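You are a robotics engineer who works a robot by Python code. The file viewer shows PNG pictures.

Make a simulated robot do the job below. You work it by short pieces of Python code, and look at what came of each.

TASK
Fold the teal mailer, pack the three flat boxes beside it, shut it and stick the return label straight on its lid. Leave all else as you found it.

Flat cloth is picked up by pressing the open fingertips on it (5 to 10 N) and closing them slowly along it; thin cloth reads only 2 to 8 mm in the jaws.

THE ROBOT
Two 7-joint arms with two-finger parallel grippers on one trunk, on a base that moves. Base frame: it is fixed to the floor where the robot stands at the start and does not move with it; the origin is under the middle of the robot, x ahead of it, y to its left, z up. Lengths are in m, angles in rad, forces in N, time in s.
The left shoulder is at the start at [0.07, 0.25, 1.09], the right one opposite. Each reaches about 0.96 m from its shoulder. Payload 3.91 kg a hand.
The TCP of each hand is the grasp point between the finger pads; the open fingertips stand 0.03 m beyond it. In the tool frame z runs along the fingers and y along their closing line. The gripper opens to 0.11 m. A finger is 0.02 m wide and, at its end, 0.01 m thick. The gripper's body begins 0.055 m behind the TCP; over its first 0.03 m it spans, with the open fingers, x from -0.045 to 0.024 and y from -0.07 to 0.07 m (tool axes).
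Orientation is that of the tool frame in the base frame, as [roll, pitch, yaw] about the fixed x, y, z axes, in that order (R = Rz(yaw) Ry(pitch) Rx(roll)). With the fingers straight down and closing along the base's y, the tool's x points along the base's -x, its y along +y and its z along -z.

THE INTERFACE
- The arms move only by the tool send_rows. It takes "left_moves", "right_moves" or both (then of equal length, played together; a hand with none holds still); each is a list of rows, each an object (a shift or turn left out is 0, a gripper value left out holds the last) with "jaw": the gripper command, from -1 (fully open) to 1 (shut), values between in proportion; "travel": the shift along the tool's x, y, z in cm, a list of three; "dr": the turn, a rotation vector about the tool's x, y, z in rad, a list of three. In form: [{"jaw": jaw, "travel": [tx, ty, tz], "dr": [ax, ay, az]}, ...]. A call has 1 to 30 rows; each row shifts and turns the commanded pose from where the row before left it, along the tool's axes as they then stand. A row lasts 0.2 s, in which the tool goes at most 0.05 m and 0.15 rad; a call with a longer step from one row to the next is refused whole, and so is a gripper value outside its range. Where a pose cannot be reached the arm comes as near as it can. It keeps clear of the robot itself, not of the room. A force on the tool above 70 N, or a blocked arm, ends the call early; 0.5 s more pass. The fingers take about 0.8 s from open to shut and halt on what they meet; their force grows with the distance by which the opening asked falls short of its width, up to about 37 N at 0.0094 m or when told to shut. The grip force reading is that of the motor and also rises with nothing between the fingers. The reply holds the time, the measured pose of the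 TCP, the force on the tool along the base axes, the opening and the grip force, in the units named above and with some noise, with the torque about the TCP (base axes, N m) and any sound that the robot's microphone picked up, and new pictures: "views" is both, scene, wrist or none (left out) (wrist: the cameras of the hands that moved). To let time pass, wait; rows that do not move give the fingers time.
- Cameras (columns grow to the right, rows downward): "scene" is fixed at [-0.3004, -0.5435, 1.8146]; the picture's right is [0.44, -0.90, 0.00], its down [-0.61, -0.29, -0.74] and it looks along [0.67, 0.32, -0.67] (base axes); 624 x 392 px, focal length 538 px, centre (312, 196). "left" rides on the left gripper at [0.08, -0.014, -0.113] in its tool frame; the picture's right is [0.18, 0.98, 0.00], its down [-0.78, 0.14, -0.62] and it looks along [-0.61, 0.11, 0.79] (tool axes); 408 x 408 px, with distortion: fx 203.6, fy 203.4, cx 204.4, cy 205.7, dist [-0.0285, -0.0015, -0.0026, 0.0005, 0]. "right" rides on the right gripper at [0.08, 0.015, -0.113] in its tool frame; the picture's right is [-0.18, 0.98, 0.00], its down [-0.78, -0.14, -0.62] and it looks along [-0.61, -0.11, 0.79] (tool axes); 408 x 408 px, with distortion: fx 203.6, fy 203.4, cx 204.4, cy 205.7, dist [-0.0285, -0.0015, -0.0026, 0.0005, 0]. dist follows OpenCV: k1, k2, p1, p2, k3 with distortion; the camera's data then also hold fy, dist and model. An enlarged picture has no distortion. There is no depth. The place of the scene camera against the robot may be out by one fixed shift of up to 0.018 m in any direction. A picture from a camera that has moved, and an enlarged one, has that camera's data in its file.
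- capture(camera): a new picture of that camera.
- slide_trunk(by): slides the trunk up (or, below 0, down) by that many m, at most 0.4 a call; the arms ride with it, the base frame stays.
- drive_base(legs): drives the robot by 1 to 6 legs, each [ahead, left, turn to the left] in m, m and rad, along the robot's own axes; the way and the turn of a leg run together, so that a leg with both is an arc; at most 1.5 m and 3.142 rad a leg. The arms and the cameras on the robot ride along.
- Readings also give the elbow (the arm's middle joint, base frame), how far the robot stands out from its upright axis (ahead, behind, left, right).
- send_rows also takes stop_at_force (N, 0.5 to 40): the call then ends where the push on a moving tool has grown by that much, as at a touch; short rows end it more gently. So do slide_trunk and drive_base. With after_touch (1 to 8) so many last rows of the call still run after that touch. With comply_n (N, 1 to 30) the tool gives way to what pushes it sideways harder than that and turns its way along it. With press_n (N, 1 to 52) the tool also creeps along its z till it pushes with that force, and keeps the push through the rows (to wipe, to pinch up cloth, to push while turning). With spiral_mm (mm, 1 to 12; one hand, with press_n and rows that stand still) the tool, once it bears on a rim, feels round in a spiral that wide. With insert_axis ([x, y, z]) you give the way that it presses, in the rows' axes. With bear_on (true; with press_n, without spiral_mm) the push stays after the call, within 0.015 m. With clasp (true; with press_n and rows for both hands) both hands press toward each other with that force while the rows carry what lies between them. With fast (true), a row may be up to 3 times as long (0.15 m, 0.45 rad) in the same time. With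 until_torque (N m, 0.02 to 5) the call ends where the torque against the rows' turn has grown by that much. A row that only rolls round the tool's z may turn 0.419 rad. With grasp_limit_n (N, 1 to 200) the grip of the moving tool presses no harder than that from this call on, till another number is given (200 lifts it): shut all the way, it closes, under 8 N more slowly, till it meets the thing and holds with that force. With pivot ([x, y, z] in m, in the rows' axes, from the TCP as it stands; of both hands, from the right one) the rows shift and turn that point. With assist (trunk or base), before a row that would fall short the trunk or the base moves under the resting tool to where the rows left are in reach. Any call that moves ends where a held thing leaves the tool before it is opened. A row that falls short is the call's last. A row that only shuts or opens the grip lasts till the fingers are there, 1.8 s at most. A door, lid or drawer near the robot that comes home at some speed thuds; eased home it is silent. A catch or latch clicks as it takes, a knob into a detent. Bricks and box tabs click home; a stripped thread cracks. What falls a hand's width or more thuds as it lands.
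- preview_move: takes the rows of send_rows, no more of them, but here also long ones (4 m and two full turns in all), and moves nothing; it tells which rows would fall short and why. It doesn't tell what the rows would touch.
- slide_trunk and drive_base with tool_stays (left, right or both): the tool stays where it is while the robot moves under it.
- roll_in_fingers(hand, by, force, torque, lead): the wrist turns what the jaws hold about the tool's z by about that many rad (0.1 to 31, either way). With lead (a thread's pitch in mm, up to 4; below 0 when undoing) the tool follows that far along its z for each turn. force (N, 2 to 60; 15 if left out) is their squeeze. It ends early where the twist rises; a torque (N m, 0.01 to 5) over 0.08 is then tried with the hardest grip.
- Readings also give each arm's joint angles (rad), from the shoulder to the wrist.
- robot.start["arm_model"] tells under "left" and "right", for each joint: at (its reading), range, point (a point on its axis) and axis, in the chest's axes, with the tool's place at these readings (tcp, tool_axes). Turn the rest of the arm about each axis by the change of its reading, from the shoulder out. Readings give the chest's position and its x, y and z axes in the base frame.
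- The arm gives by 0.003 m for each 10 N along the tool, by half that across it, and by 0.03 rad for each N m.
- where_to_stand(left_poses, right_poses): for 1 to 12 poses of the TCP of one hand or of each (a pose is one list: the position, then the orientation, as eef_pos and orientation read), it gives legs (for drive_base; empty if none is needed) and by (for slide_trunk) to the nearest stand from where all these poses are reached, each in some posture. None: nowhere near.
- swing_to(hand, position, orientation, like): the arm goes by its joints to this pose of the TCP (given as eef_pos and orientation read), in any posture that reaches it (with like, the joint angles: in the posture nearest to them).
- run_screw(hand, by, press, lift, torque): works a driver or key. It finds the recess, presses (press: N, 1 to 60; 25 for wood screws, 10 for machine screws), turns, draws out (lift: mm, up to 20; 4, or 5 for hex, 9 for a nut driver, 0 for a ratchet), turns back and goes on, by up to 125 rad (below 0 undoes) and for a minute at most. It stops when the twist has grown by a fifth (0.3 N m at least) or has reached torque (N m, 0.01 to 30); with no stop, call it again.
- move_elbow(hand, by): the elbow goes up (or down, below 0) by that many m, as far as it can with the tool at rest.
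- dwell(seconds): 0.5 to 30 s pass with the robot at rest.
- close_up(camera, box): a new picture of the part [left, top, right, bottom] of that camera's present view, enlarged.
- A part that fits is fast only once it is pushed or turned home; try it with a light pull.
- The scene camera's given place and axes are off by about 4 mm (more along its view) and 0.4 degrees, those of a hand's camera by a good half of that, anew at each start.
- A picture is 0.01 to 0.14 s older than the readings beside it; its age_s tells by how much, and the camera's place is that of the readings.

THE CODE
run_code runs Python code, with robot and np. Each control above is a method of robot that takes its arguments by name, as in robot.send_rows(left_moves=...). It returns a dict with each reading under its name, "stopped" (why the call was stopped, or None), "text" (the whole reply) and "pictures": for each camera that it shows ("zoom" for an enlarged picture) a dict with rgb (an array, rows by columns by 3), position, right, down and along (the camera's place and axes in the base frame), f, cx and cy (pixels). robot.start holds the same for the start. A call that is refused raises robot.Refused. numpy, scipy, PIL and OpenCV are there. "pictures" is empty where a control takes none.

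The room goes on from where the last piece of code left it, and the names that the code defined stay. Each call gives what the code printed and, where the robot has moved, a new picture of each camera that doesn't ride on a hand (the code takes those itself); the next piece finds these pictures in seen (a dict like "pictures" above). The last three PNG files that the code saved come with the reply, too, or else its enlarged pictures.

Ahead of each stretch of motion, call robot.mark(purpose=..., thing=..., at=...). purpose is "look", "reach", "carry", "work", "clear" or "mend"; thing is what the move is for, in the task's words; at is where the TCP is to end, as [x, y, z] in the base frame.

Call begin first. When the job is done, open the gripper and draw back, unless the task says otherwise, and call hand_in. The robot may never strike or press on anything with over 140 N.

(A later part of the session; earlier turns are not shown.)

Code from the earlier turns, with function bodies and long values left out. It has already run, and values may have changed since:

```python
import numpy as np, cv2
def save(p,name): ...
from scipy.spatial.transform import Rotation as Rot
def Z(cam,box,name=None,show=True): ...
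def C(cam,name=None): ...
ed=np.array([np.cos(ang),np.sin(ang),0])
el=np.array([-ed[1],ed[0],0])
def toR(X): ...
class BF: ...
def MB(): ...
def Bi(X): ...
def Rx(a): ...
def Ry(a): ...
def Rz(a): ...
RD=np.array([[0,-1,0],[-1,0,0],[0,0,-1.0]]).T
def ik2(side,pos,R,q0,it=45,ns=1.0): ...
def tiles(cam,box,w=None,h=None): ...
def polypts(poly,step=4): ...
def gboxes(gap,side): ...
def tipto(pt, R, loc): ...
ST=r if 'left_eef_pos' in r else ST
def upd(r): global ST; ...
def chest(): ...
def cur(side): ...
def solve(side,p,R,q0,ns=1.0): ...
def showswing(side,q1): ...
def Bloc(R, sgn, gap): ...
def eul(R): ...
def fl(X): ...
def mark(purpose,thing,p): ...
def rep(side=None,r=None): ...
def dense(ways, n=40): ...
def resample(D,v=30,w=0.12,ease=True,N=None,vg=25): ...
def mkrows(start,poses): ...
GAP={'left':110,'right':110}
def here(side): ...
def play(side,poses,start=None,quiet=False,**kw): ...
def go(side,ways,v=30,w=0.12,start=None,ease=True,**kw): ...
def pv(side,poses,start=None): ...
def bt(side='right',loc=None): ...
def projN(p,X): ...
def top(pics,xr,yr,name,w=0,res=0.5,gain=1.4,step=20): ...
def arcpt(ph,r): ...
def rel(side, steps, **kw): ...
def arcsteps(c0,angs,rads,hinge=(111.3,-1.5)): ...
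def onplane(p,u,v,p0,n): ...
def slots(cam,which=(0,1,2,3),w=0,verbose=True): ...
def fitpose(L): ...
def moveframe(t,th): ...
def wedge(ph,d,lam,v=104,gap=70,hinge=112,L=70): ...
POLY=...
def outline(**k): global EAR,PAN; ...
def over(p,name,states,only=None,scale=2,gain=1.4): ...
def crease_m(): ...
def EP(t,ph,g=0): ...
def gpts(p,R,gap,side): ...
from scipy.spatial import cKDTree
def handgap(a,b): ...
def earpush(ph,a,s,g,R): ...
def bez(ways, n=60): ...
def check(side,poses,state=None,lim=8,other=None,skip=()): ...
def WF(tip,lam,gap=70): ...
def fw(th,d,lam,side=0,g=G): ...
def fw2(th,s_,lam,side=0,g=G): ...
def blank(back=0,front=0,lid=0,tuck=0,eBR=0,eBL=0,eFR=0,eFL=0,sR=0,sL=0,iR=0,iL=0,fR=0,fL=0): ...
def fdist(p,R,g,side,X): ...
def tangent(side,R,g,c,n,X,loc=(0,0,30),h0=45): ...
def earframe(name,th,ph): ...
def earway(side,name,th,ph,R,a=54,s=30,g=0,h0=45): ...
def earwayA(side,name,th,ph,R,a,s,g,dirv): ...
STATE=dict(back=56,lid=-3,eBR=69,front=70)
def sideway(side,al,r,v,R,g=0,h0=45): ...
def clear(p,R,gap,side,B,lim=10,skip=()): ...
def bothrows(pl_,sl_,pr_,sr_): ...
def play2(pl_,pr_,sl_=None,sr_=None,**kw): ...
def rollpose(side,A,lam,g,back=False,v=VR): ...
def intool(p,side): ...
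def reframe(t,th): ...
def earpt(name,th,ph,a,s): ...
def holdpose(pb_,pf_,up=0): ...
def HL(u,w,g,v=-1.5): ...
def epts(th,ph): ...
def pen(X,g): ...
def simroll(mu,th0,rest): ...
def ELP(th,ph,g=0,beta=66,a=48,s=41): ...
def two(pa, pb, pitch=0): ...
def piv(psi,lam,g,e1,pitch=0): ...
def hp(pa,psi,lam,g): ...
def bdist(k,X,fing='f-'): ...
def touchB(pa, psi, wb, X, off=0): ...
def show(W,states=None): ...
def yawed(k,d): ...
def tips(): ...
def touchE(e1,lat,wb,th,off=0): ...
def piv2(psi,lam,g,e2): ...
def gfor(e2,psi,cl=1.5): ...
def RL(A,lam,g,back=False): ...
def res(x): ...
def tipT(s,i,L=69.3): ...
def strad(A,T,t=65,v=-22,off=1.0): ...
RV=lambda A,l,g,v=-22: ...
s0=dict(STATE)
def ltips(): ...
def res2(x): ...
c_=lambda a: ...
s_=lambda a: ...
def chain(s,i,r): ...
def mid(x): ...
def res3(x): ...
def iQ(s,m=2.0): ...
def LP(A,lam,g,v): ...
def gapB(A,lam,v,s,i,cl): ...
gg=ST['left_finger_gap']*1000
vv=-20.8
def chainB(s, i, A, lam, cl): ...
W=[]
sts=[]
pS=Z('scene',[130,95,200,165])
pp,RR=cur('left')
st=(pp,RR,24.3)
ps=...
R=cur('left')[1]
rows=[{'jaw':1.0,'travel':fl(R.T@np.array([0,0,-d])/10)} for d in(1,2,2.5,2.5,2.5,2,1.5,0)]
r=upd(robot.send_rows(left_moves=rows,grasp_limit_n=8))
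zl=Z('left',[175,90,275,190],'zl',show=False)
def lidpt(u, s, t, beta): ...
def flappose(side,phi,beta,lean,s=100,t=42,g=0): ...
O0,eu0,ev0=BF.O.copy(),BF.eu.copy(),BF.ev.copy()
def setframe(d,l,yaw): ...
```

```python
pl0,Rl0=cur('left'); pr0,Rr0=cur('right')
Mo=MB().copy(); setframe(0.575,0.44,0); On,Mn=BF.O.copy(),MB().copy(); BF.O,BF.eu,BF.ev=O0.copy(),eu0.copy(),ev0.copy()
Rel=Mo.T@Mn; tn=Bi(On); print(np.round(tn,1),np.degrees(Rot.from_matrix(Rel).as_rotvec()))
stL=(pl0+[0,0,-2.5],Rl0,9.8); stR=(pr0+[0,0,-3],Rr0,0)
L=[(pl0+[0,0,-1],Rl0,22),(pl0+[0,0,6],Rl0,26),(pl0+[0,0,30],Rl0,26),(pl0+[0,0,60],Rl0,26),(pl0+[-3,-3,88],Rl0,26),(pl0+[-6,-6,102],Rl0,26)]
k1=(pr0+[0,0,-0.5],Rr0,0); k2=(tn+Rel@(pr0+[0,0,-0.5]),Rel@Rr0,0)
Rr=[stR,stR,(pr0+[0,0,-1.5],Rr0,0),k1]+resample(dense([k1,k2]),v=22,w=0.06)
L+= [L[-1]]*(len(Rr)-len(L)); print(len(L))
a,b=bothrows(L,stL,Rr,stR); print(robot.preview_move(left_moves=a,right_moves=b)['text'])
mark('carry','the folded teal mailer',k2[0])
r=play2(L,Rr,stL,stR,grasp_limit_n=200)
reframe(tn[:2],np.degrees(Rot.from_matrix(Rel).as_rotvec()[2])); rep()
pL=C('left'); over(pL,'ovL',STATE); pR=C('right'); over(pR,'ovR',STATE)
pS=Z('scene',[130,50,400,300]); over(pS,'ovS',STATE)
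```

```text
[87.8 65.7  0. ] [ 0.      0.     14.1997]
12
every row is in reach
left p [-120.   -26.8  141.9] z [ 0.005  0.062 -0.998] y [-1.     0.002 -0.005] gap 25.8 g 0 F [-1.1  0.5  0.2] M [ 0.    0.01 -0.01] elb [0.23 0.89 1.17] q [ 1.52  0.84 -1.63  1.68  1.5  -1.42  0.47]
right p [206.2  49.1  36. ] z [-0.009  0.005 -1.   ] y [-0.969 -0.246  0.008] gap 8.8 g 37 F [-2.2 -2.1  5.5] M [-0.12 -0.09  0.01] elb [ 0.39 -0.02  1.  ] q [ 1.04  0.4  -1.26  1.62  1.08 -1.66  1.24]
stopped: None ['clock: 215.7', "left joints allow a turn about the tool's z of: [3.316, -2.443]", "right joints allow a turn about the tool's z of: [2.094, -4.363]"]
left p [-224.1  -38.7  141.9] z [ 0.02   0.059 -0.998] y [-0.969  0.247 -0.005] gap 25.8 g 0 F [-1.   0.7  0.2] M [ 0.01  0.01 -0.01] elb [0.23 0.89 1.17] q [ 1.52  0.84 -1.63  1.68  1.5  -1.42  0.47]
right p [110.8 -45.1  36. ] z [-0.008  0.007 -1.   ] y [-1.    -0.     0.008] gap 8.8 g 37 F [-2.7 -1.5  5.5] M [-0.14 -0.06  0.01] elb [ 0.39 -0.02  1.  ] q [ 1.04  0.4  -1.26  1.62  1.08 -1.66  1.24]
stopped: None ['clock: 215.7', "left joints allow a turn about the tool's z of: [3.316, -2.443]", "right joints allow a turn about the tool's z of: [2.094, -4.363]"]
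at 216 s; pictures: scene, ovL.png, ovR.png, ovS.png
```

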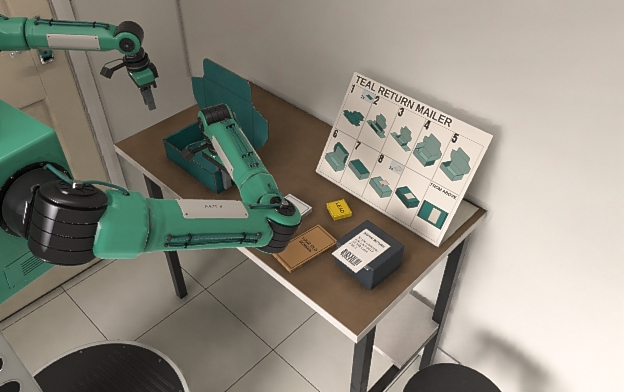

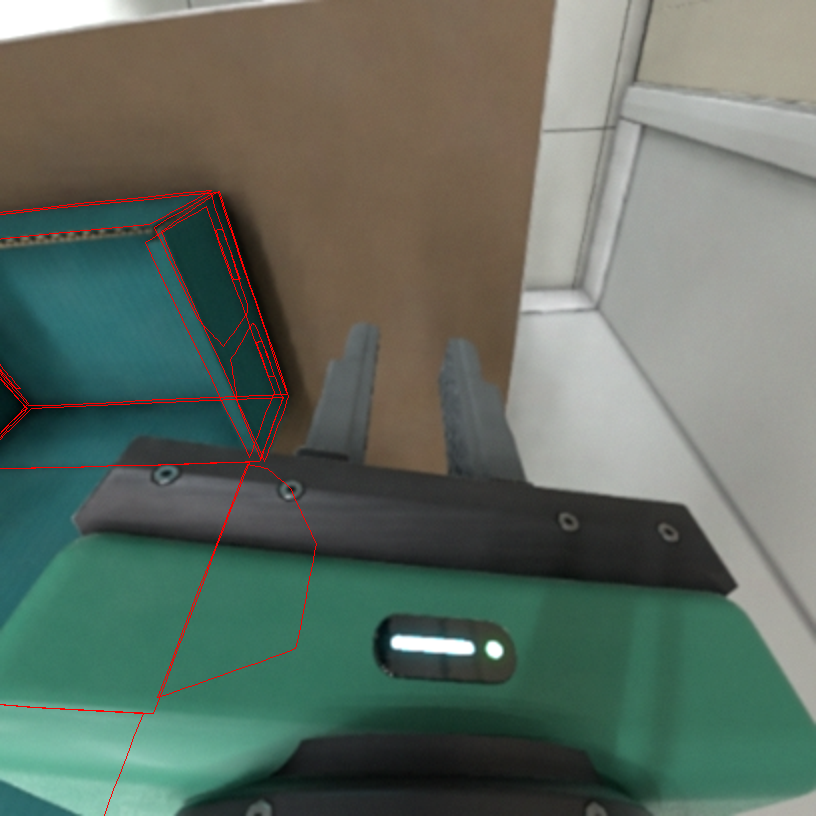

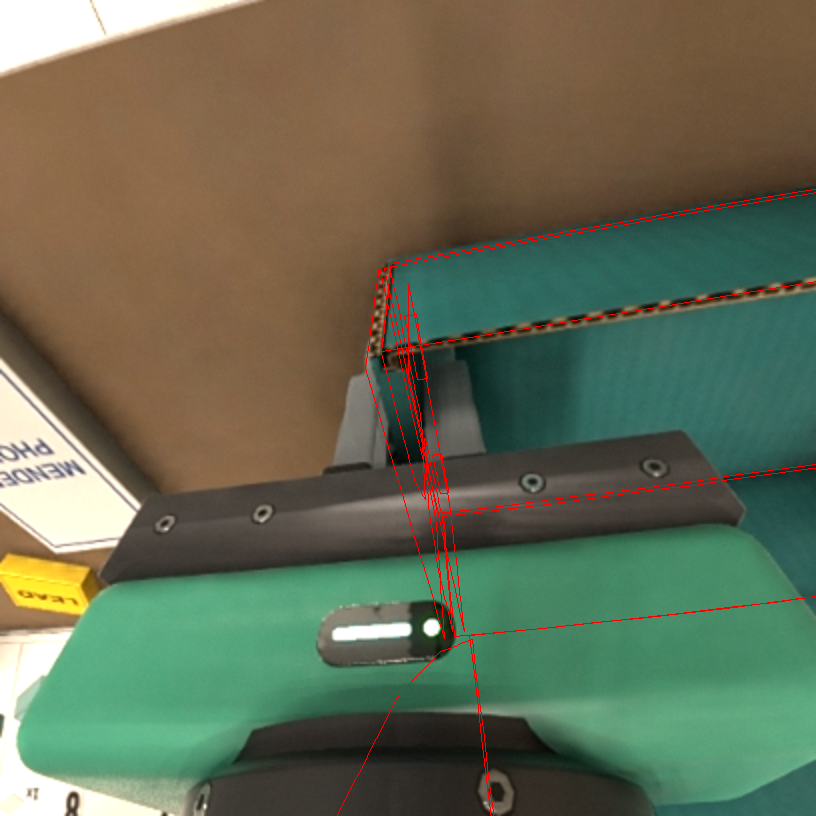

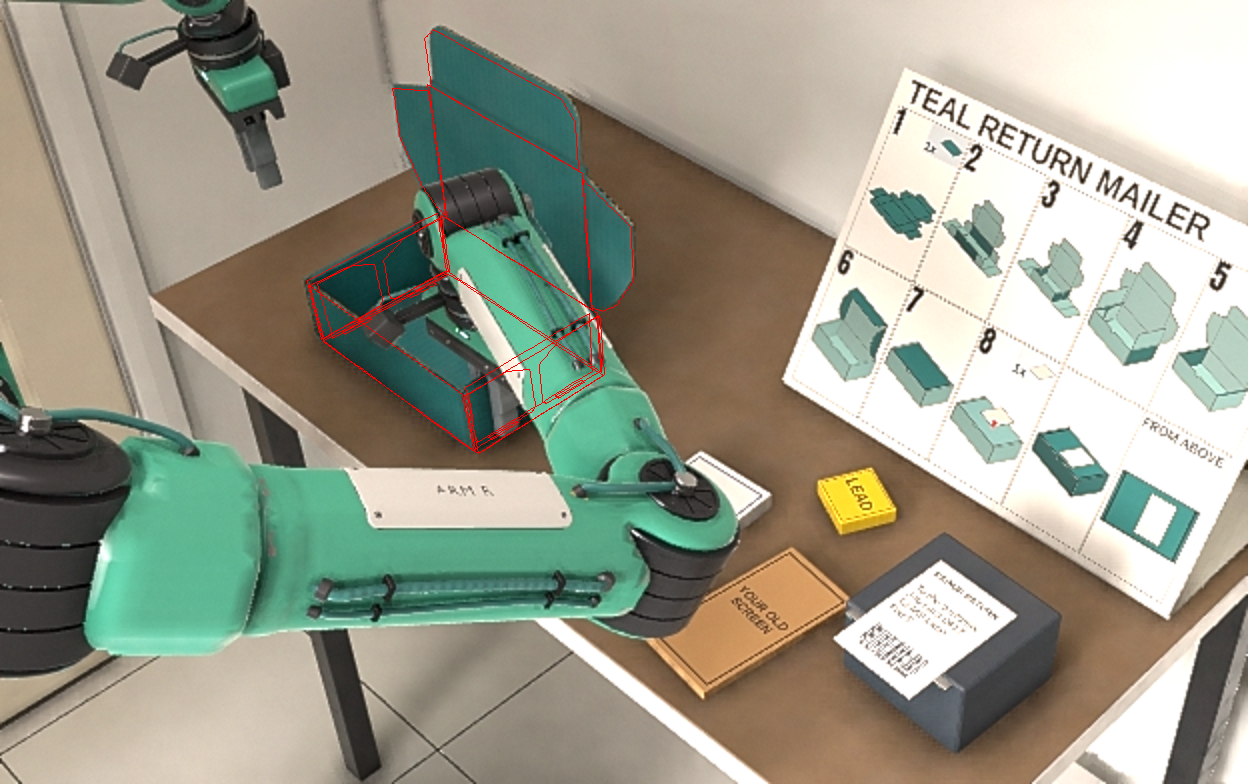

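```python
for c in[(0.648,-0.027),(0.626,-0.105),(0.473,-0.062),(0.495,0.015)]: print(np.round(Bi([c[0],c[1],0.818]),1))
zs=Z('scene',[240,170,420,300],'zs',show=False)
over(zs,'ovS',STATE,only=['none'],scale=2,gain=1.1)
top([zs],[240,680],[-170,160],'tS',w=9,res=0.4,gain=1.0)
```

```text
[268.8  50.6  14.8]
[349.8  53.3  14.8]
[ 355.3 -105.5   14.8]
[ 275.3 -108.    14.8]
at 216 s; pictures: ovS.png, tS.png
```

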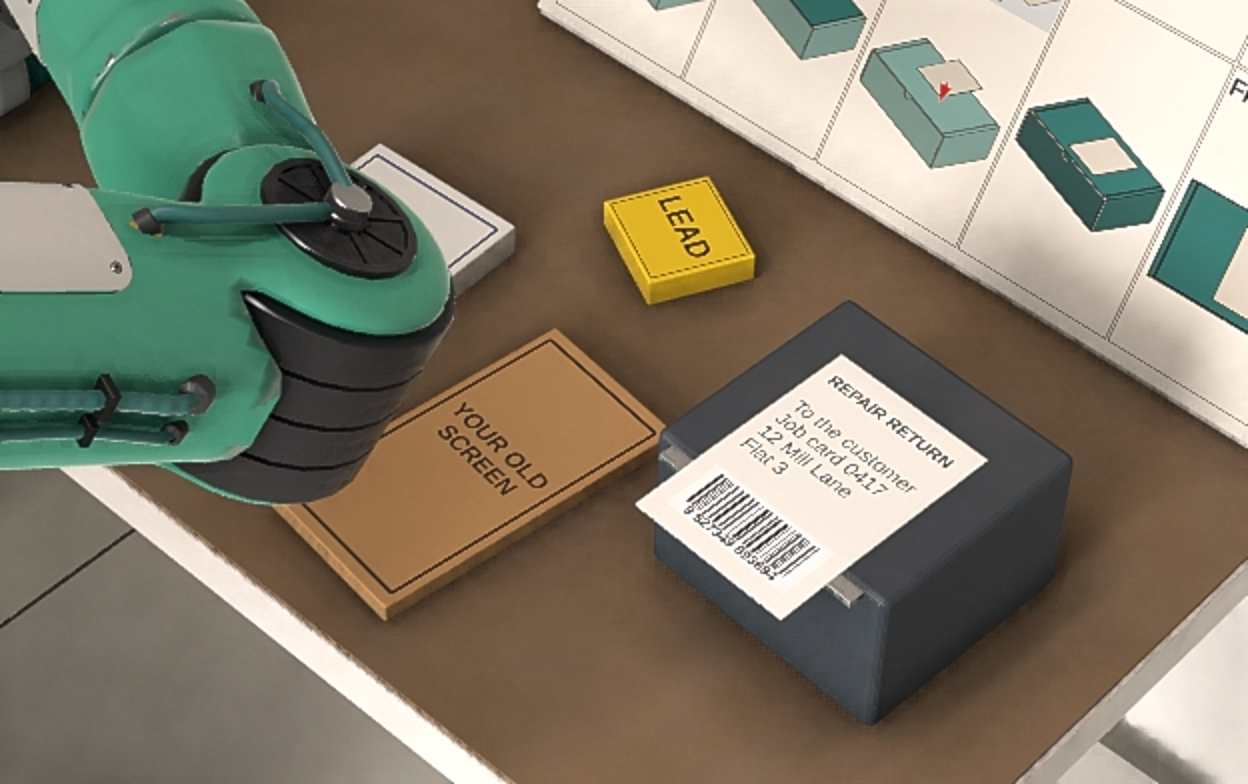

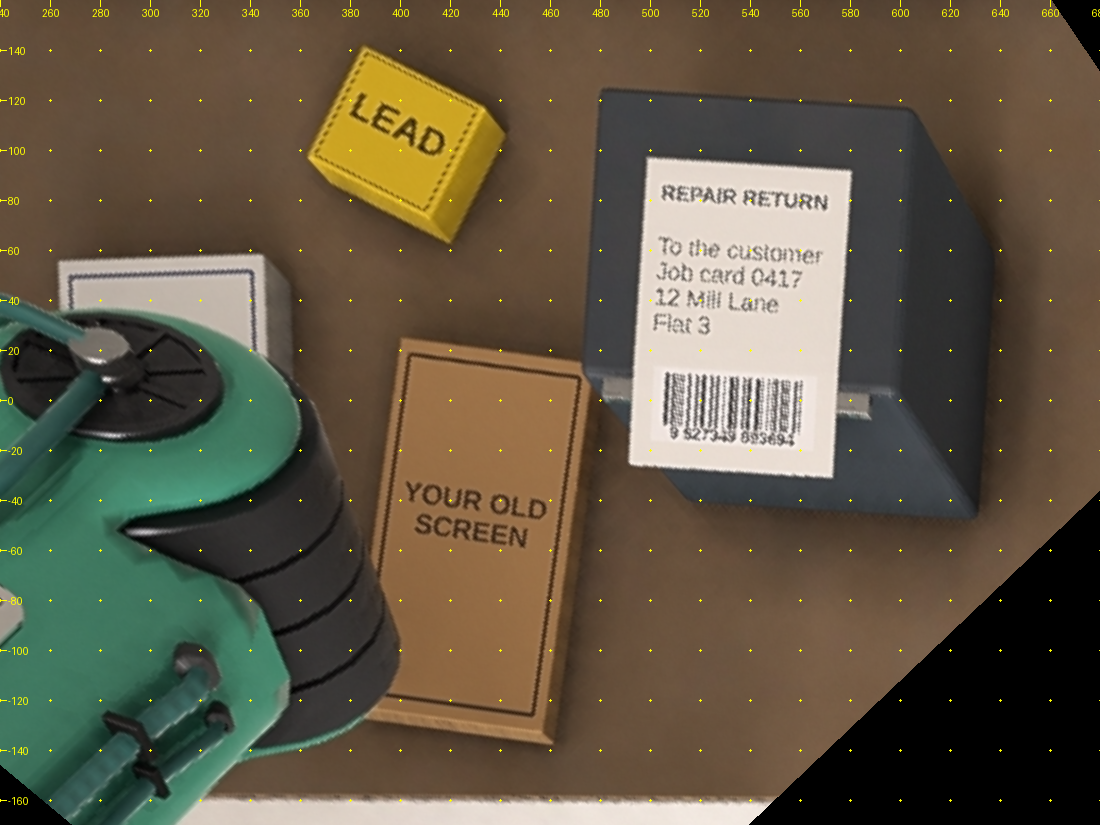

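```python
pr0,Rr0=cur('right'); st=(pr0+[0,0,-1.5],Rr0,8.8)
Rp=Rz(2.2)@RD
a1=(pr0+[0,0,0],Rr0,22); a2=(pr0+[0,0,30],Rr0,26); a3=(pr0+[0,0,68],Rr0,26)
hov=(np.array([312,-27.4,85]),Rp,102)
D=dense([a1,a2,a3])[:-1]+bez([a3,(pr0+[5,0,100],Rr0,28),(np.array([290,-30,135]),Rp,100),hov])
ps=[a1]+resample(D,v=30,w=0.1,vg=22); print(len(ps)); check('right',ps[1:],STATE,lim=8)
q=np.array(ST['right_joint angles'])
r=robot.preview_move(right_moves=mkrows(st,ps)); print(r['text'])
mark('reach','mended phone box',[312,-27.4,29])
r=play('right',ps,st)
pR=C('right'); save(pR,'r.png')
top([pR],[220,480],[-150,100],'tR',w=15,res=0.3,gain=1.0)
pS=Z('scene',[150,50,300,200]); over(pS,'ovS',STATE,only=['none'],gain=1.6)
```

```text
12
right rows 11 hands 215 {'f+/iR': (7.0, 0), 'f-/sR': (5.0, 0), 'F+/iR': (7.0, 0), 'F-/sR': (5.0, 0)}
every row is in reach
right p [315.9 -28.3  85.9] z [-0.005 -0.004 -1.   ] y [-0.999 -0.034  0.006] gap 101.8 g 0 F [ 1.3  0.1 -0.4] M [ 0.01 -0.04 -0.03] elb [ 0.33 -0.17  1.05] q [ 1.02  0.84 -1.12  1.81  1.23 -1.66  0.96]
stopped: None ['clock: 219.4', "right joints allow a turn about the tool's z of: [2.269, -4.014]"]
at 219 s; pictures: scene, r.png, tR.png, ovS.png
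```

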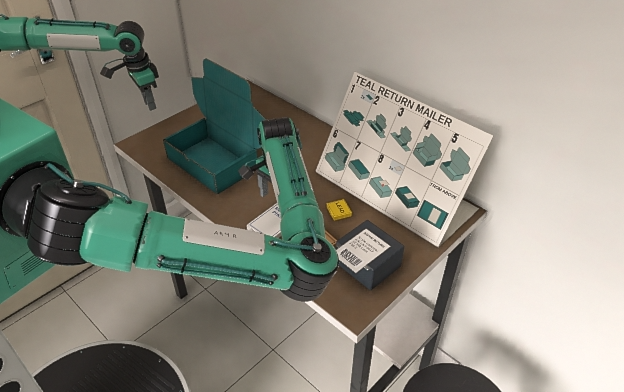

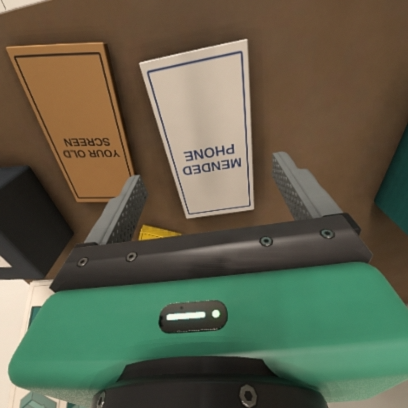

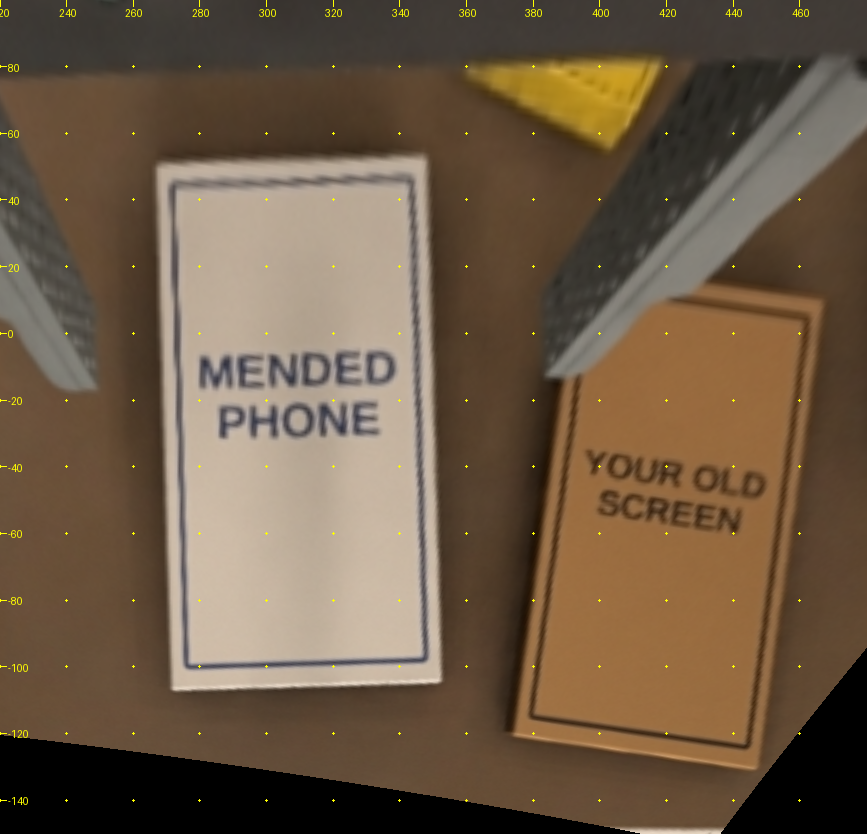

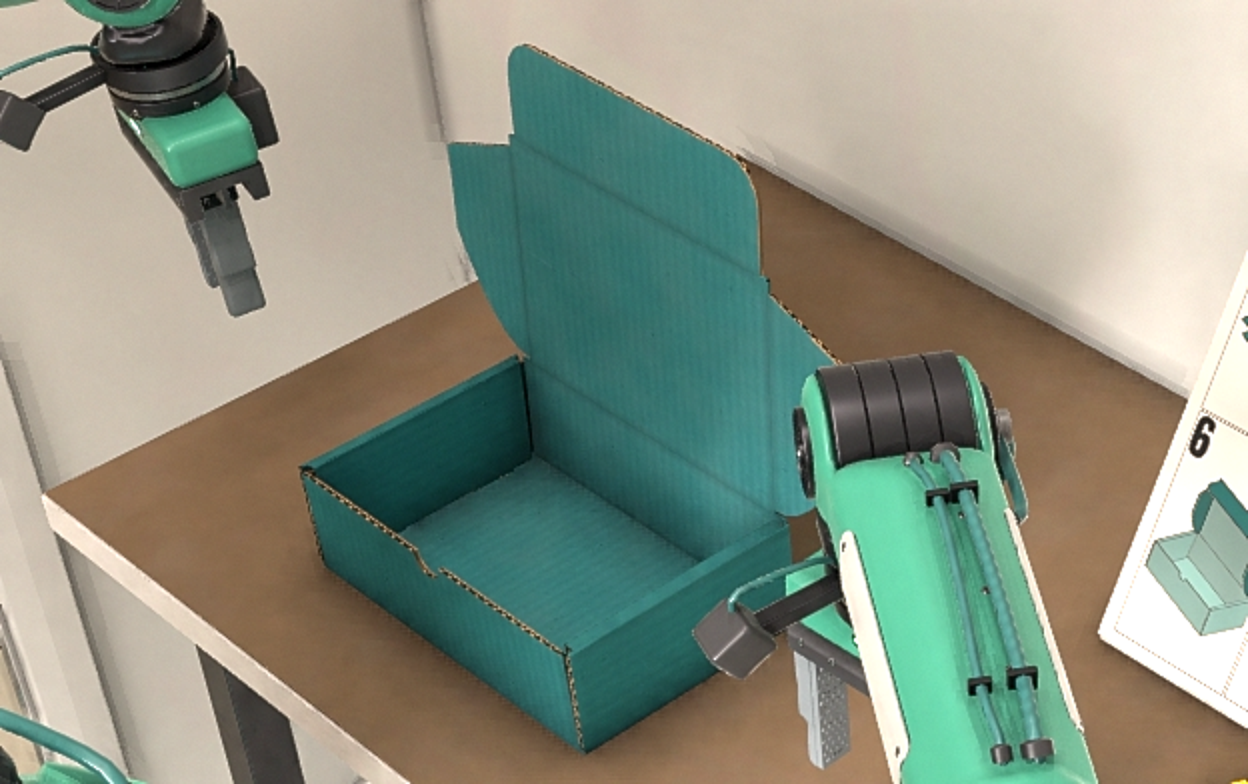

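```python
Rp=Rz(1.7)@RD; gp=np.array([309.8,-26.7,29.5])
st=here('right')
ps=resample(dense([st,(gp+[0,0,30],Rp,100),(gp,Rp,96)]),v=16,w=0.1)+[(gp,Rp,70)]
mark('reach','mended phone box',gp)
r=play('right',ps,st,grasp_limit_n=20)
r=upd(robot.send_rows(right_moves=[{'jaw':1.0,'travel':[0,0,0]}])); rep('right'); GAP['right']=0
pR=C('right'); save(pR,'r.png')
```

```text
right p [308.7 -25.8  27.4] z [ 0.004  0.005 -1.   ] y [-0.999 -0.035 -0.005] gap 81.6 g 18 F [-0.8 -0.1 -0.4] M [0.14 0.1  0.04] elb [ 0.33 -0.17  1.03] q [ 0.97  0.81 -1.18  1.75  1.15 -1.57  0.95]
stopped: None ['clock: 221.7', "right joints allow a turn about the tool's z of: [2.269, -4.014]"]
right p [308.9 -25.9  27.3] z [ 0.004  0.005 -1.   ] y [-0.999 -0.035 -0.005] gap 81.6 g 18 F [ 0.4 -1.6  1.2] M [ 0.11  0.08 -0.01] elb [ 0.33 -0.17  1.03] q [ 0.97  0.81 -1.18  1.75  1.15 -1.57  0.95]
stopped: None ['clock: 222.1', "right joints allow a turn about the tool's z of: [2.269, -4.014]"]
at 222 s; pictures: scene, r.png
```

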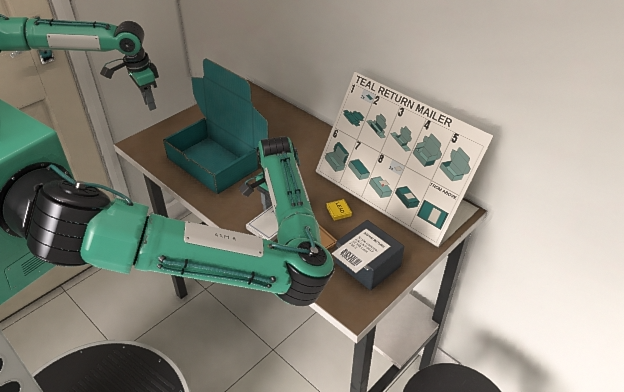

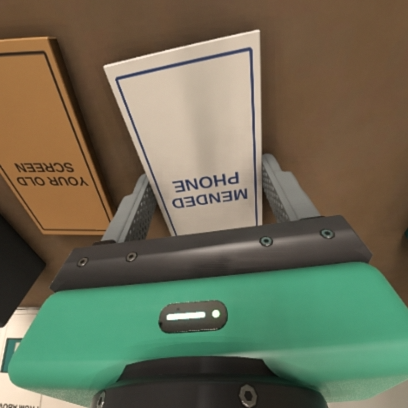

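```python
BX=np.vstack(list(blank(**STATE).values())); TB=cKDTree(BX)
def itemclear(ps,hx,hy,zb,th):
    g=np.array([[x,y,z] for x in np.linspace(-hx,hx,17) for y in np.linspace(-hy,hy,9) for z in(zb,zb-th) if abs(x)==hx or abs(y)==hy or z==zb])
    return np.round([TB.query(g@R.T+p)[0].min()-1.5 for p,R,_ in ps],0)
Rin=Rz(90)@RD
def carry(st,wtop,wend,uv=(0,-4),R1=Rin,g=0):
    p0,R0,_=st; rv=Rot.from_matrix(R0.T@R1).as_rotvec(); Rf=lambda f:R0@Rot.from_rotvec(rv*f).as_matrix()
    a=(p0+[0,0,20],R0,g); e=(np.array([uv[0],uv[1],wtop-25]),R1,g)
    c=[a,(np.array([p0[0],p0[1]-5,wtop+10]),Rf(0.25),g),(np.array([p0[0]*0.6,-45,wtop+15]),Rf(0.95),g),(np.array([uv[0]+10,uv[1]-18,wtop+15]),R1,g),(np.array([uv[0],uv[1],wtop+22]),R1,g),e]
    return dense([(p0,R0,g),a])[:-1]+bez(c)[:-1]+dense([e,(np.array([uv[0],uv[1],wend]),R1,g)])
st=here('right'); ps=resample(carry(st,125,38),v=30,w=0.13); print(len(ps))
print(itemclear(ps,80,41,30.3,18)); check('right',[(p,R,82) for p,R,_ in ps],STATE,lim=14)
print(np.round([k[0] for k in ps[::2]],0))
r=robot.preview_move(right_moves=mkrows(st,ps)); print(r['text'])
```

```text
19
[140. 121. 102.  87.  77.  59.  39.  26.  28.  32.  34.  36.  37.  36.  32.  28.  26.  22.   8.]
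right rows 19 hands 108 {'f+/base': (8.0, 18), 'f+/table': (10.9, 18), 'f-/base': (8.0, 18), 'f-/table': (10.9, 18)}
[[309. -26.  42.]
 [298. -29.  82.]
 [273. -31. 104.]
 [238. -32. 118.]
 [191. -32. 129.]
 [134. -29. 135.]
 [ 75. -22. 137.]
 [ 18. -11. 132.]
 [  0.  -4.  82.]
 [  0.  -4.  38.]]
every row is in reach
at 222 s; pictures: scene
```

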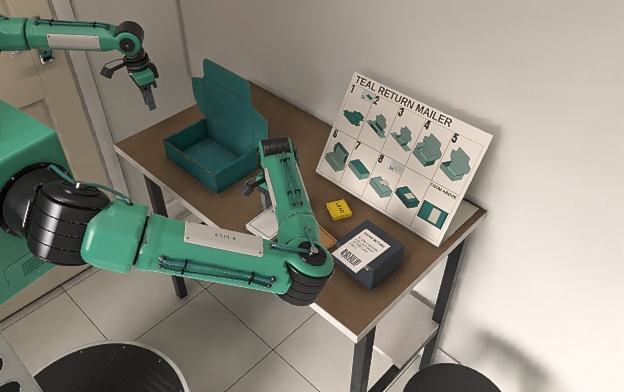

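```python
mark('carry','mended phone box',[0,-4,30.3])
r=play('right',ps,st)
if not r['stopped']:
    h=cur('right')[0][2]; r=rel('right',[[0,0,-(h-27)/3]]*3,stop_at_force=4)
pR=C('right'); over(pR,'ovR',STATE,only=['base','sR','sL','front','back'])
pS=Z('scene',[150,50,300,200]); over(pS,'ovS',STATE,only=['none'],gain=1.5)
```

```text
right p [-1.8 -1.6 37.2] z [-0.003 -0.006 -1.   ] y [-0.003 -1.     0.006] gap 81.6 g 18 F [-1. -0. -2.] M [0.   0.   0.01] elb [0.42 0.1  1.04] q [ 1.19  0.12 -1.4   1.23  1.18 -1.56 -0.36]
stopped: None ['clock: 226.4', "right joints allow a turn about the tool's z of: [3.84, -2.618]"]
right p [-2.8 -1.6 31.4] z [-0.003 -0.006 -1.   ] y [-0.003 -1.     0.006] gap 81.6 g 18 F [ 0.8  0.1 -0.2] M [0.01 0.08 0.01] elb [0.42 0.1  1.04] q [ 1.18  0.11 -1.4   1.23  1.17 -1.55 -0.36]
stopped: stopped in row 3 (right hand): the force on the tool changed by as much as was asked; the commanded pose now lies on the row's line, as far along as the tool got ['clock: 227.7', "right joints allow a turn about the tool's z of: [3.84, -2.618]", "stopped in row 3 (right hand): the force on the tool changed by as much as was asked; the commanded pose now lies on the row's line, as far along as the tool got"]
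at 228 s; pictures: scene, ovR.png, ovS.png
```

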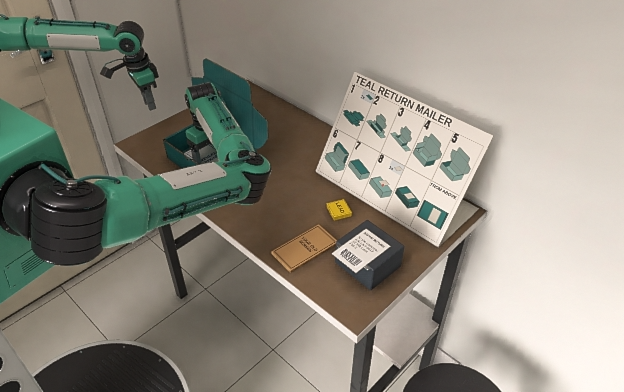

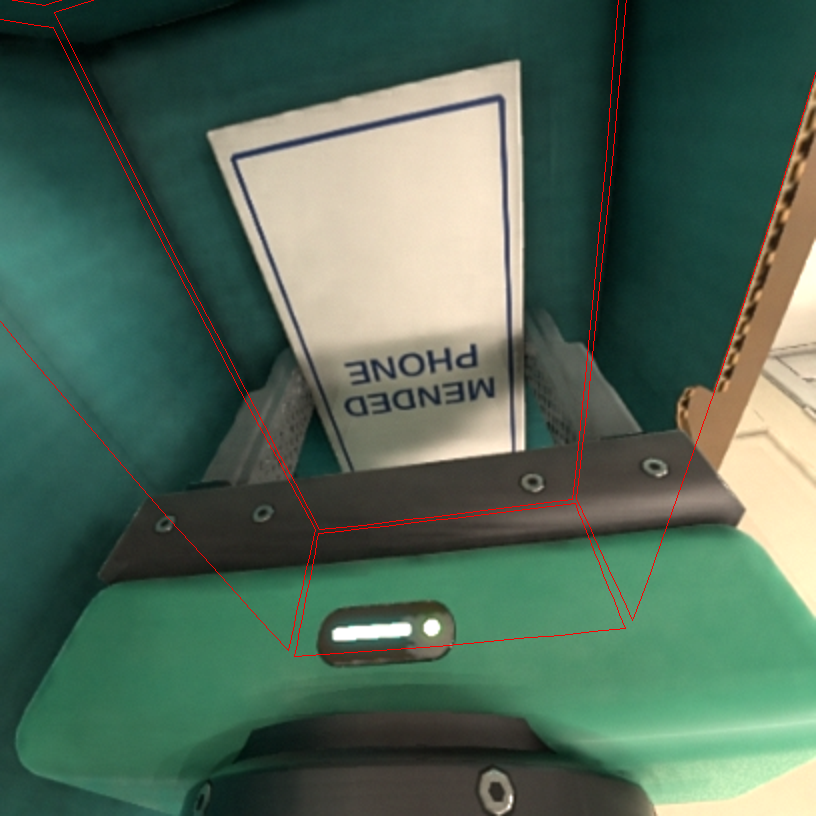

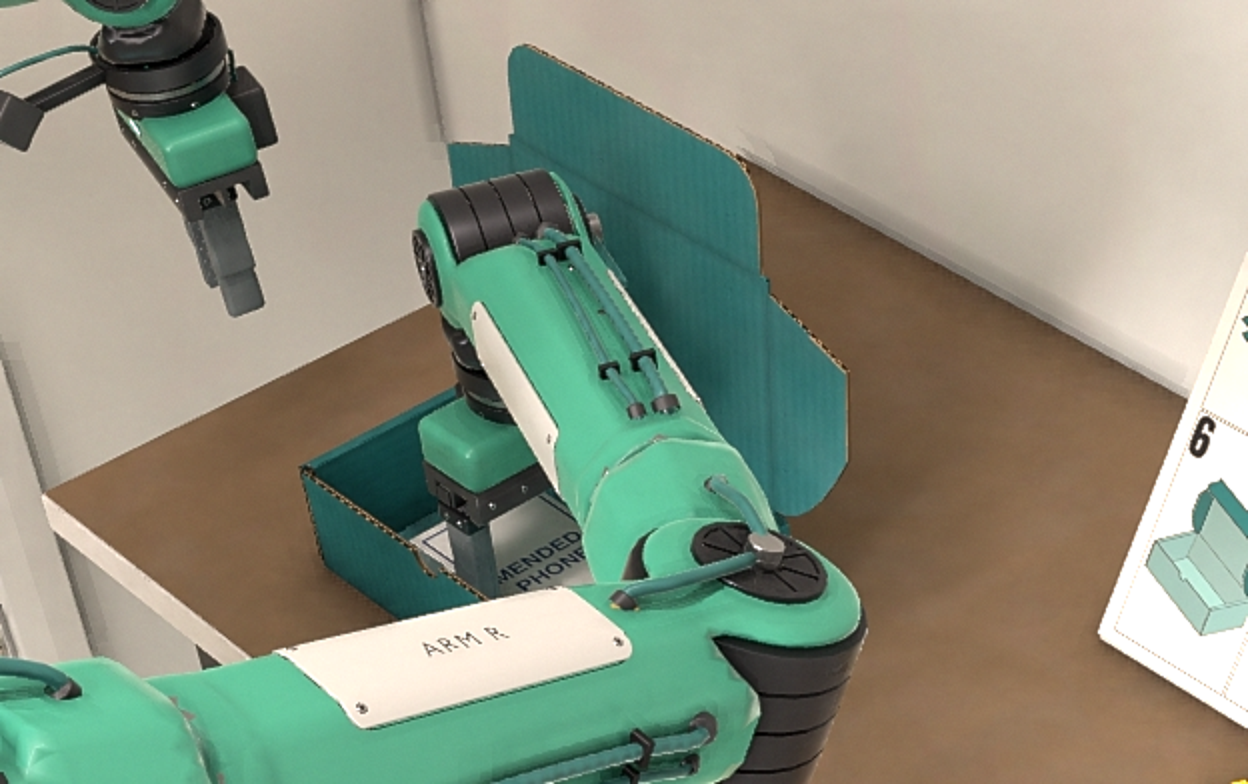

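```python
def leave(st,g1,wtop,tgt,Rt,g2):
    p0,R0,_=st; rv=Rot.from_matrix(R0.T@Rt).as_rotvec(); Rf=lambda f:R0@Rot.from_rotvec(rv*f).as_matrix()
    a1=(p0+[0,0,1],R0,g1); a2=(np.array([p0[0],p0[1]-2,wtop-45]),R0,g1)
    c=[a2,(np.array([p0[0]+5,p0[1]-10,wtop+25]),R0,g1),(np.array([130,-40,wtop+15]),Rf(0.3),g1),(np.array([tgt[0]-20,tgt[1],wtop+25]),Rt,g2),(np.array(tgt,float),Rt,g2)]
    return [(p0,R0,g1),a1]+resample(dense([a1,a2])[:-1]+bez(c),v=34,w=0.13)
st=here('right'); Rs=Rz(-8)@RD
ps=leave(st,92,122,[427,-52.6,85],Rs,94); print(len(ps)); check('right',ps[2:],STATE,lim=12)
print(np.round([k[0] for k in ps[::2]],0))
r=robot.preview_move(right_moves=mkrows(st,ps)); print(r['text']); assert 'every row' in r['text']
mark('reach','old screen box',[427,-52.6,28.5])
r=play('right',ps,st)
pR=C('right'); save(pR,'r.png')
top([pR],[320,620],[-170,100],'tR',w=5,res=0.33,gain=1.0)
pS=Z('scene',[150,50,300,200]); over(pS,'ovS',STATE,only=['none'],gain=1.5)
```

```text
19
right rows 17 hands 108 {}
[[ -3.  -2.  31.]
 [ -3.  -2.  49.]
 [ 16. -10. 108.]
 [ 77. -22. 128.]
 [138. -30. 134.]
 [200. -37. 135.]
 [262. -42. 133.]
 [324. -47. 127.]
 [388. -51. 113.]
 [427. -53.  85.]]
every row is in reach
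right p [428.9 -54.   87.8] z [-0.002  0.    -1.   ] y [-0.991  0.136  0.002] gap 93.5 g 0 F [0.5 0.3 0.9] M [ 0.01 -0.03 -0.01] elb [ 0.25 -0.25  1.08] q [ 0.92  1.11 -1.04  1.89  1.29 -1.58  0.96]
stopped: None ['clock: 232.2', "right joints allow a turn about the tool's z of: [2.094, -4.014]"]
at 232 s; pictures: scene, r.png, tR.png, ovS.png
```

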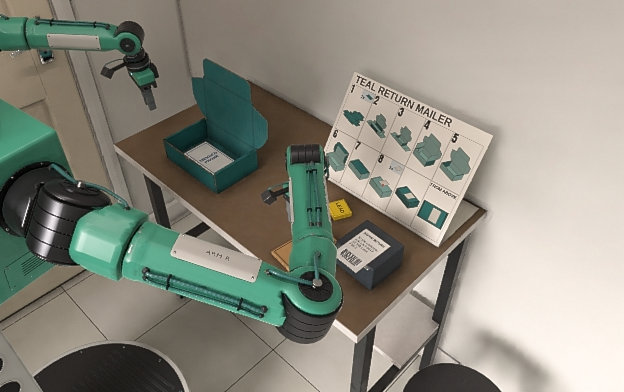

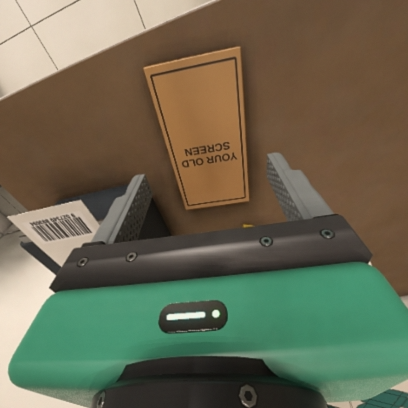

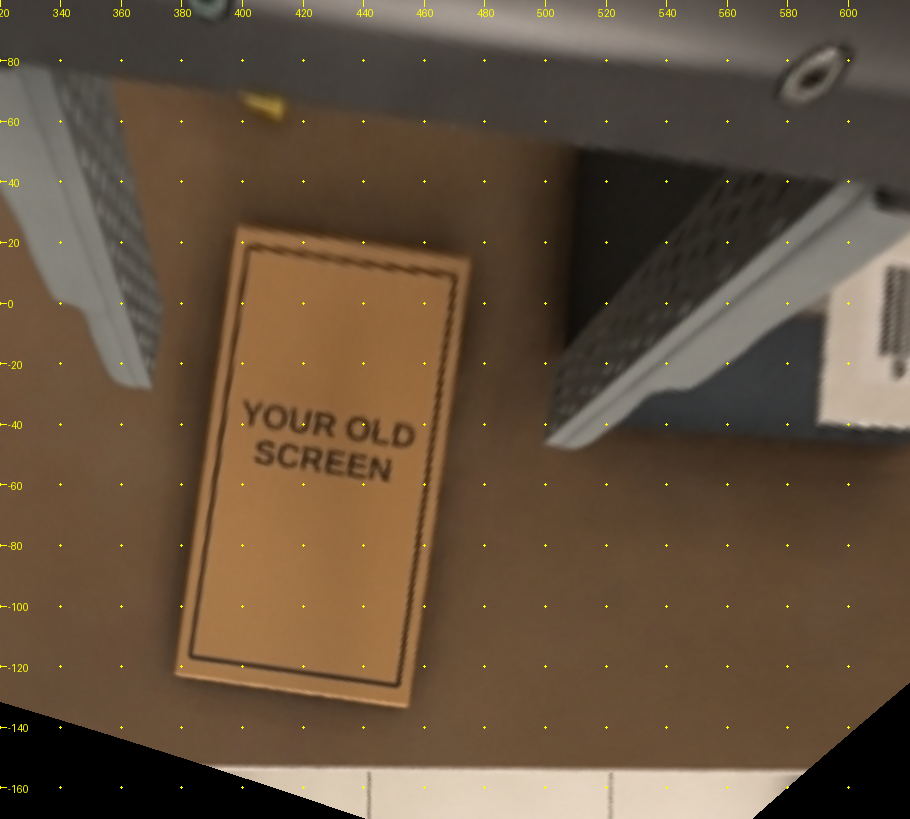

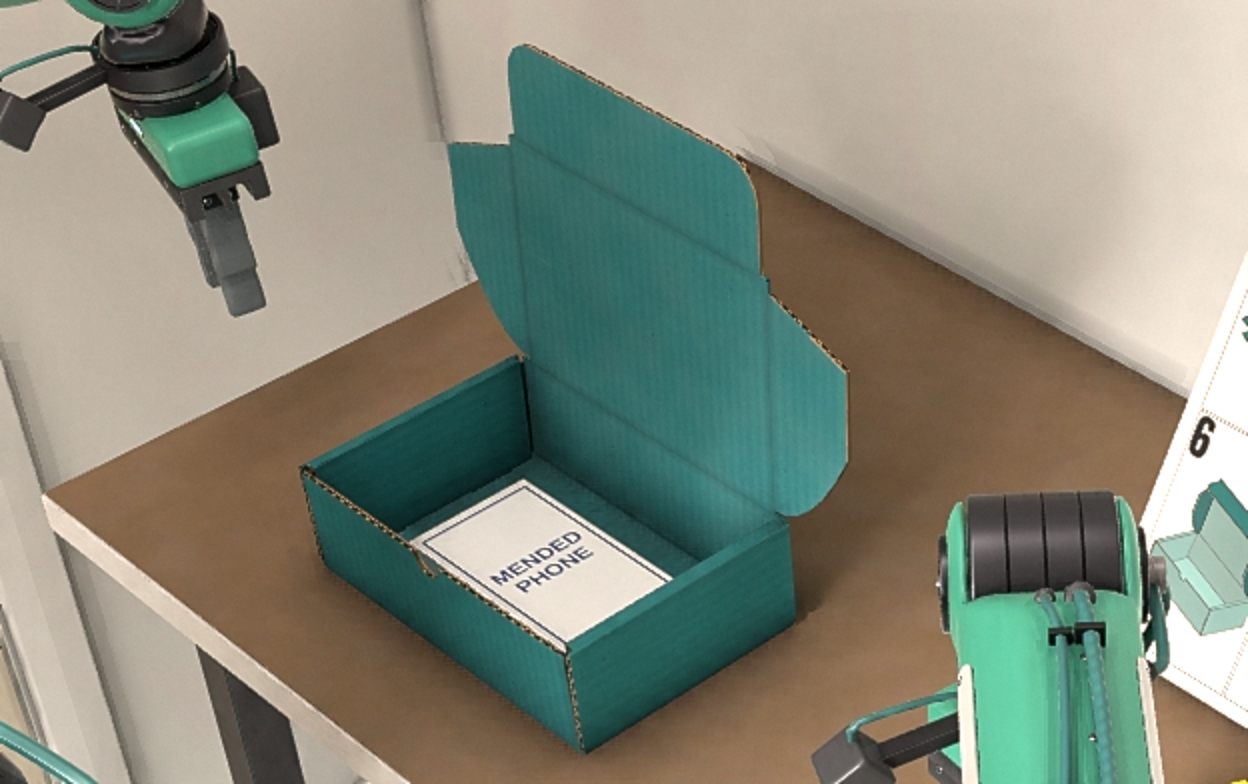

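```python
Rs=Rz(-7.9)@RD; gp=np.array([427.3,-54.3,29.8])
st=here('right')
ps=resample(dense([st,(gp+[0,0,30],Rs,92),(gp,Rs,90)]),v=16,w=0.1)+[(gp,Rs,88)]
r=play('right',ps,st)
h=cur('right')[0][2]; dz=float(np.clip(27.6-h,-3,0)); print(h,dz)
r=upd(robot.send_rows(right_moves=[{'jaw':-0.5,'travel':[0,0,-dz/10]},{'jaw':1.0,'travel':[0,0,0]}],grasp_limit_n=16)); rep('right'); GAP['right']=0
pR=C('right'); save(pR,'r.png')
```

```text
right p [428.7 -52.6  29.2] z [ 0.005  0.001 -1.   ] y [-0.991  0.135 -0.005] gap 89.8 g 0 F [0.4 0.2 0. ] M [0.02 0.01 0.02] elb [ 0.25 -0.24  1.06] q [ 0.84  1.08 -1.08  1.83  1.21 -1.49  0.95]
stopped: None ['clock: 233.9', "right joints allow a turn about the tool's z of: [2.094, -4.014]"]
29.221904624625928 -1.6219046246259268
right p [427.8 -53.7  28.1] z [ 0.005 -0.001 -1.   ] y [-0.991  0.135 -0.005] gap 77.0 g 13 F [-1.  -0.6 -0.3] M [ 0.01 -0.02  0.04] elb [ 0.25 -0.24  1.06] q [ 0.84  1.08 -1.08  1.83  1.21 -1.49  0.95]
stopped: None ['clock: 235.0', "right joints allow a turn about the tool's z of: [2.094, -4.014]"]
at 235 s; pictures: scene, r.png
```

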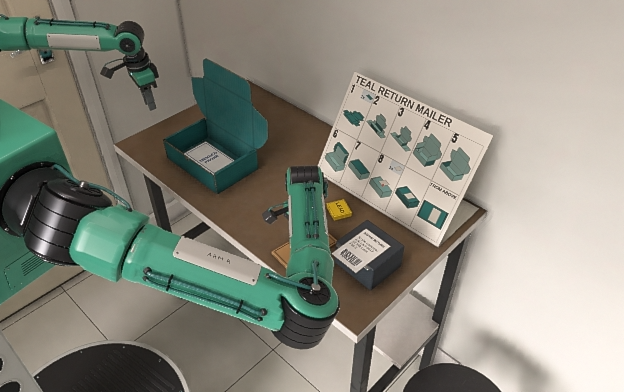

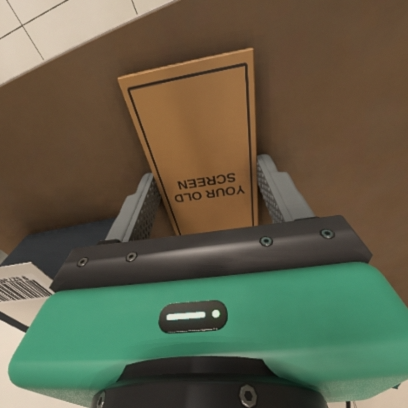

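```python
st=here('right'); ps=resample(carry(st,125,57,uv=(-1.5,-4)),v=34,w=0.13); print(len(ps))
print(itemclear(ps,76,39,31.1,8)); check('right',[(p,R,77) for p,R,_ in ps],STATE,lim=14)
print('max u of the box',np.round([max((R@[x,y,31]+p)[0] for x in(-76,76) for y in(-39,39)) for p,R,_ in ps[:6]]),np.round([k[0][2]-31 for k in ps[:6]]))
r=robot.preview_move(right_moves=mkrows(st,ps)); print(r['text']); assert 'every row' in r['text']
mark('carry','old screen box',[-2,-3,49])
r=play('right',ps,st)
if not r['stopped']:
    h=cur('right')[0][2]; r=rel('right',[[0,0,-(h-45)/3]]*3,stop_at_force=3)
pR=C('right'); over(pR,'ovR',STATE,only=['base','sR','sL','front','back'])
```

```text
20
[264. 245. 224. 202. 180. 158. 139. 118.  88.  58.  36.  33.  35.  36.  36.  34.  31.  29.  28.  26.]
right rows 20 hands 108 {}
max u of the box [477. 464. 461. 457. 448. 434.] [14. 36. 51. 62. 71. 78.]
every row is in reach
right p [ 0.5 -1.3 57.3] z [-0.001  0.008 -1.   ] y [-0.007 -1.    -0.008] gap 76.8 g 15 F [ 0.1  0.6 -0.6] M [ 0.01  0.03 -0.01] elb [0.43 0.1  1.05] q [ 1.2   0.12 -1.36  1.26  1.16 -1.6  -0.34]
stopped: None ['clock: 240.0', "right joints allow a turn about the tool's z of: [3.84, -2.618]"]
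right p [ 0.5 -1.5 45.2] z [ 0.002  0.004 -1.   ] y [-0.005 -1.    -0.004] gap 76.8 g 14 F [-0.4  0.1  0.3] M [-0.05 -0.03  0.  ] elb [0.42 0.1  1.05] q [ 1.18  0.12 -1.37  1.25  1.15 -1.58 -0.35]
stopped: stopped in row 3 (right hand): the force on the tool changed by as much as was asked; the commanded pose now lies on the row's line, as far along as the tool got ['clock: 241.4', "right joints allow a turn about the tool's z of: [3.84, -2.618]", "stopped in row 3 (right hand): the force on the tool changed by as much as was asked; the commanded pose now lies on the row's line, as far along as the tool got"]
at 241 s; pictures: scene, ovR.png
```

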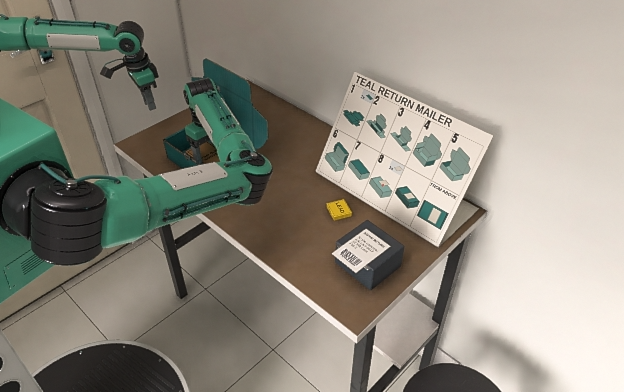

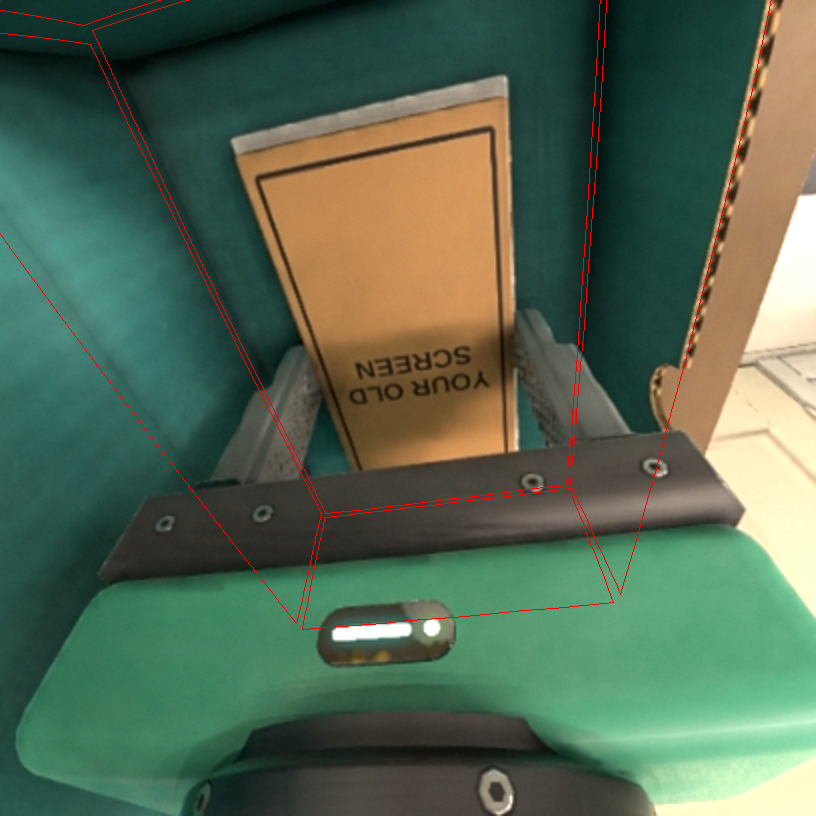

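```python
pS=C('scene')
bl=onplane(pS,316,171,[0,0,-1],[0,0,1]); br=onplane(pS,439,246,[0,0,-1],[0,0,1]); e=(br-bl)/np.linalg.norm(br-bl)
tl=onplane(pS,356.5,71,bl,e); tr=onplane(pS,493,134,br,e); print(np.round([bl,br,tl,tr]))
nb=np.cross(e,tl-bl); nb/=np.linalg.norm(nb); print(nb)
Rl_=Rz(64)@RD; gp=np.array([399,106,28.5])
print('board clearance',min((gpts(gp,Rl_,72,'right')-bl)@nb))
st=here('right'); ps=leave(st,88,122,[399,106,85],Rl_,72); print(len(ps)); check('right',ps[2:],STATE,lim=25)
print(np.round([k[0] for k in ps[::2]],0))
```

```text
[[242. 184.  -1.]
 [663. 184.  -1.]
 [242. 343. 258.]
 [664. 328. 267.]]
[-0.0009 -0.8525  0.5227]
board clearance 27.51756139176539
18
right rows 16 hands 110 {'f+/front': (16.0, 1), 'f-/back': (23.0, 0), 'f-/lid': (24.0, 0), 'F+/front': (15.0, 0), 'F-/back': (19.0, 0), 'F-/lid': (19.0, 0), 'rail/lid': (15.0, 5), 'hous/lid': (13.0, 5), 'F-/fR': (8.0, 6), 'rail/tuck': (18.0, 5), 'hous/tuck': (13.0, 5), 'f-/fR': (13.0, 6), 'rail/fR': (7.0, 6), 'hous/fR': (5.0, 6), 'wrist/tuck': (22.0, 5)}
[[  1.  -2.  45.]
 [  1.  -3.  62.]
 [ 29.  -9. 115.]
 [ 91.  -4. 130.]
 [154.  10. 135.]
 [216.  30. 134.]
 [276.  53. 130.]
 [335.  79. 121.]
 [390. 103.  98.]]
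at 241 s; pictures: none, as the robot has not moved
```

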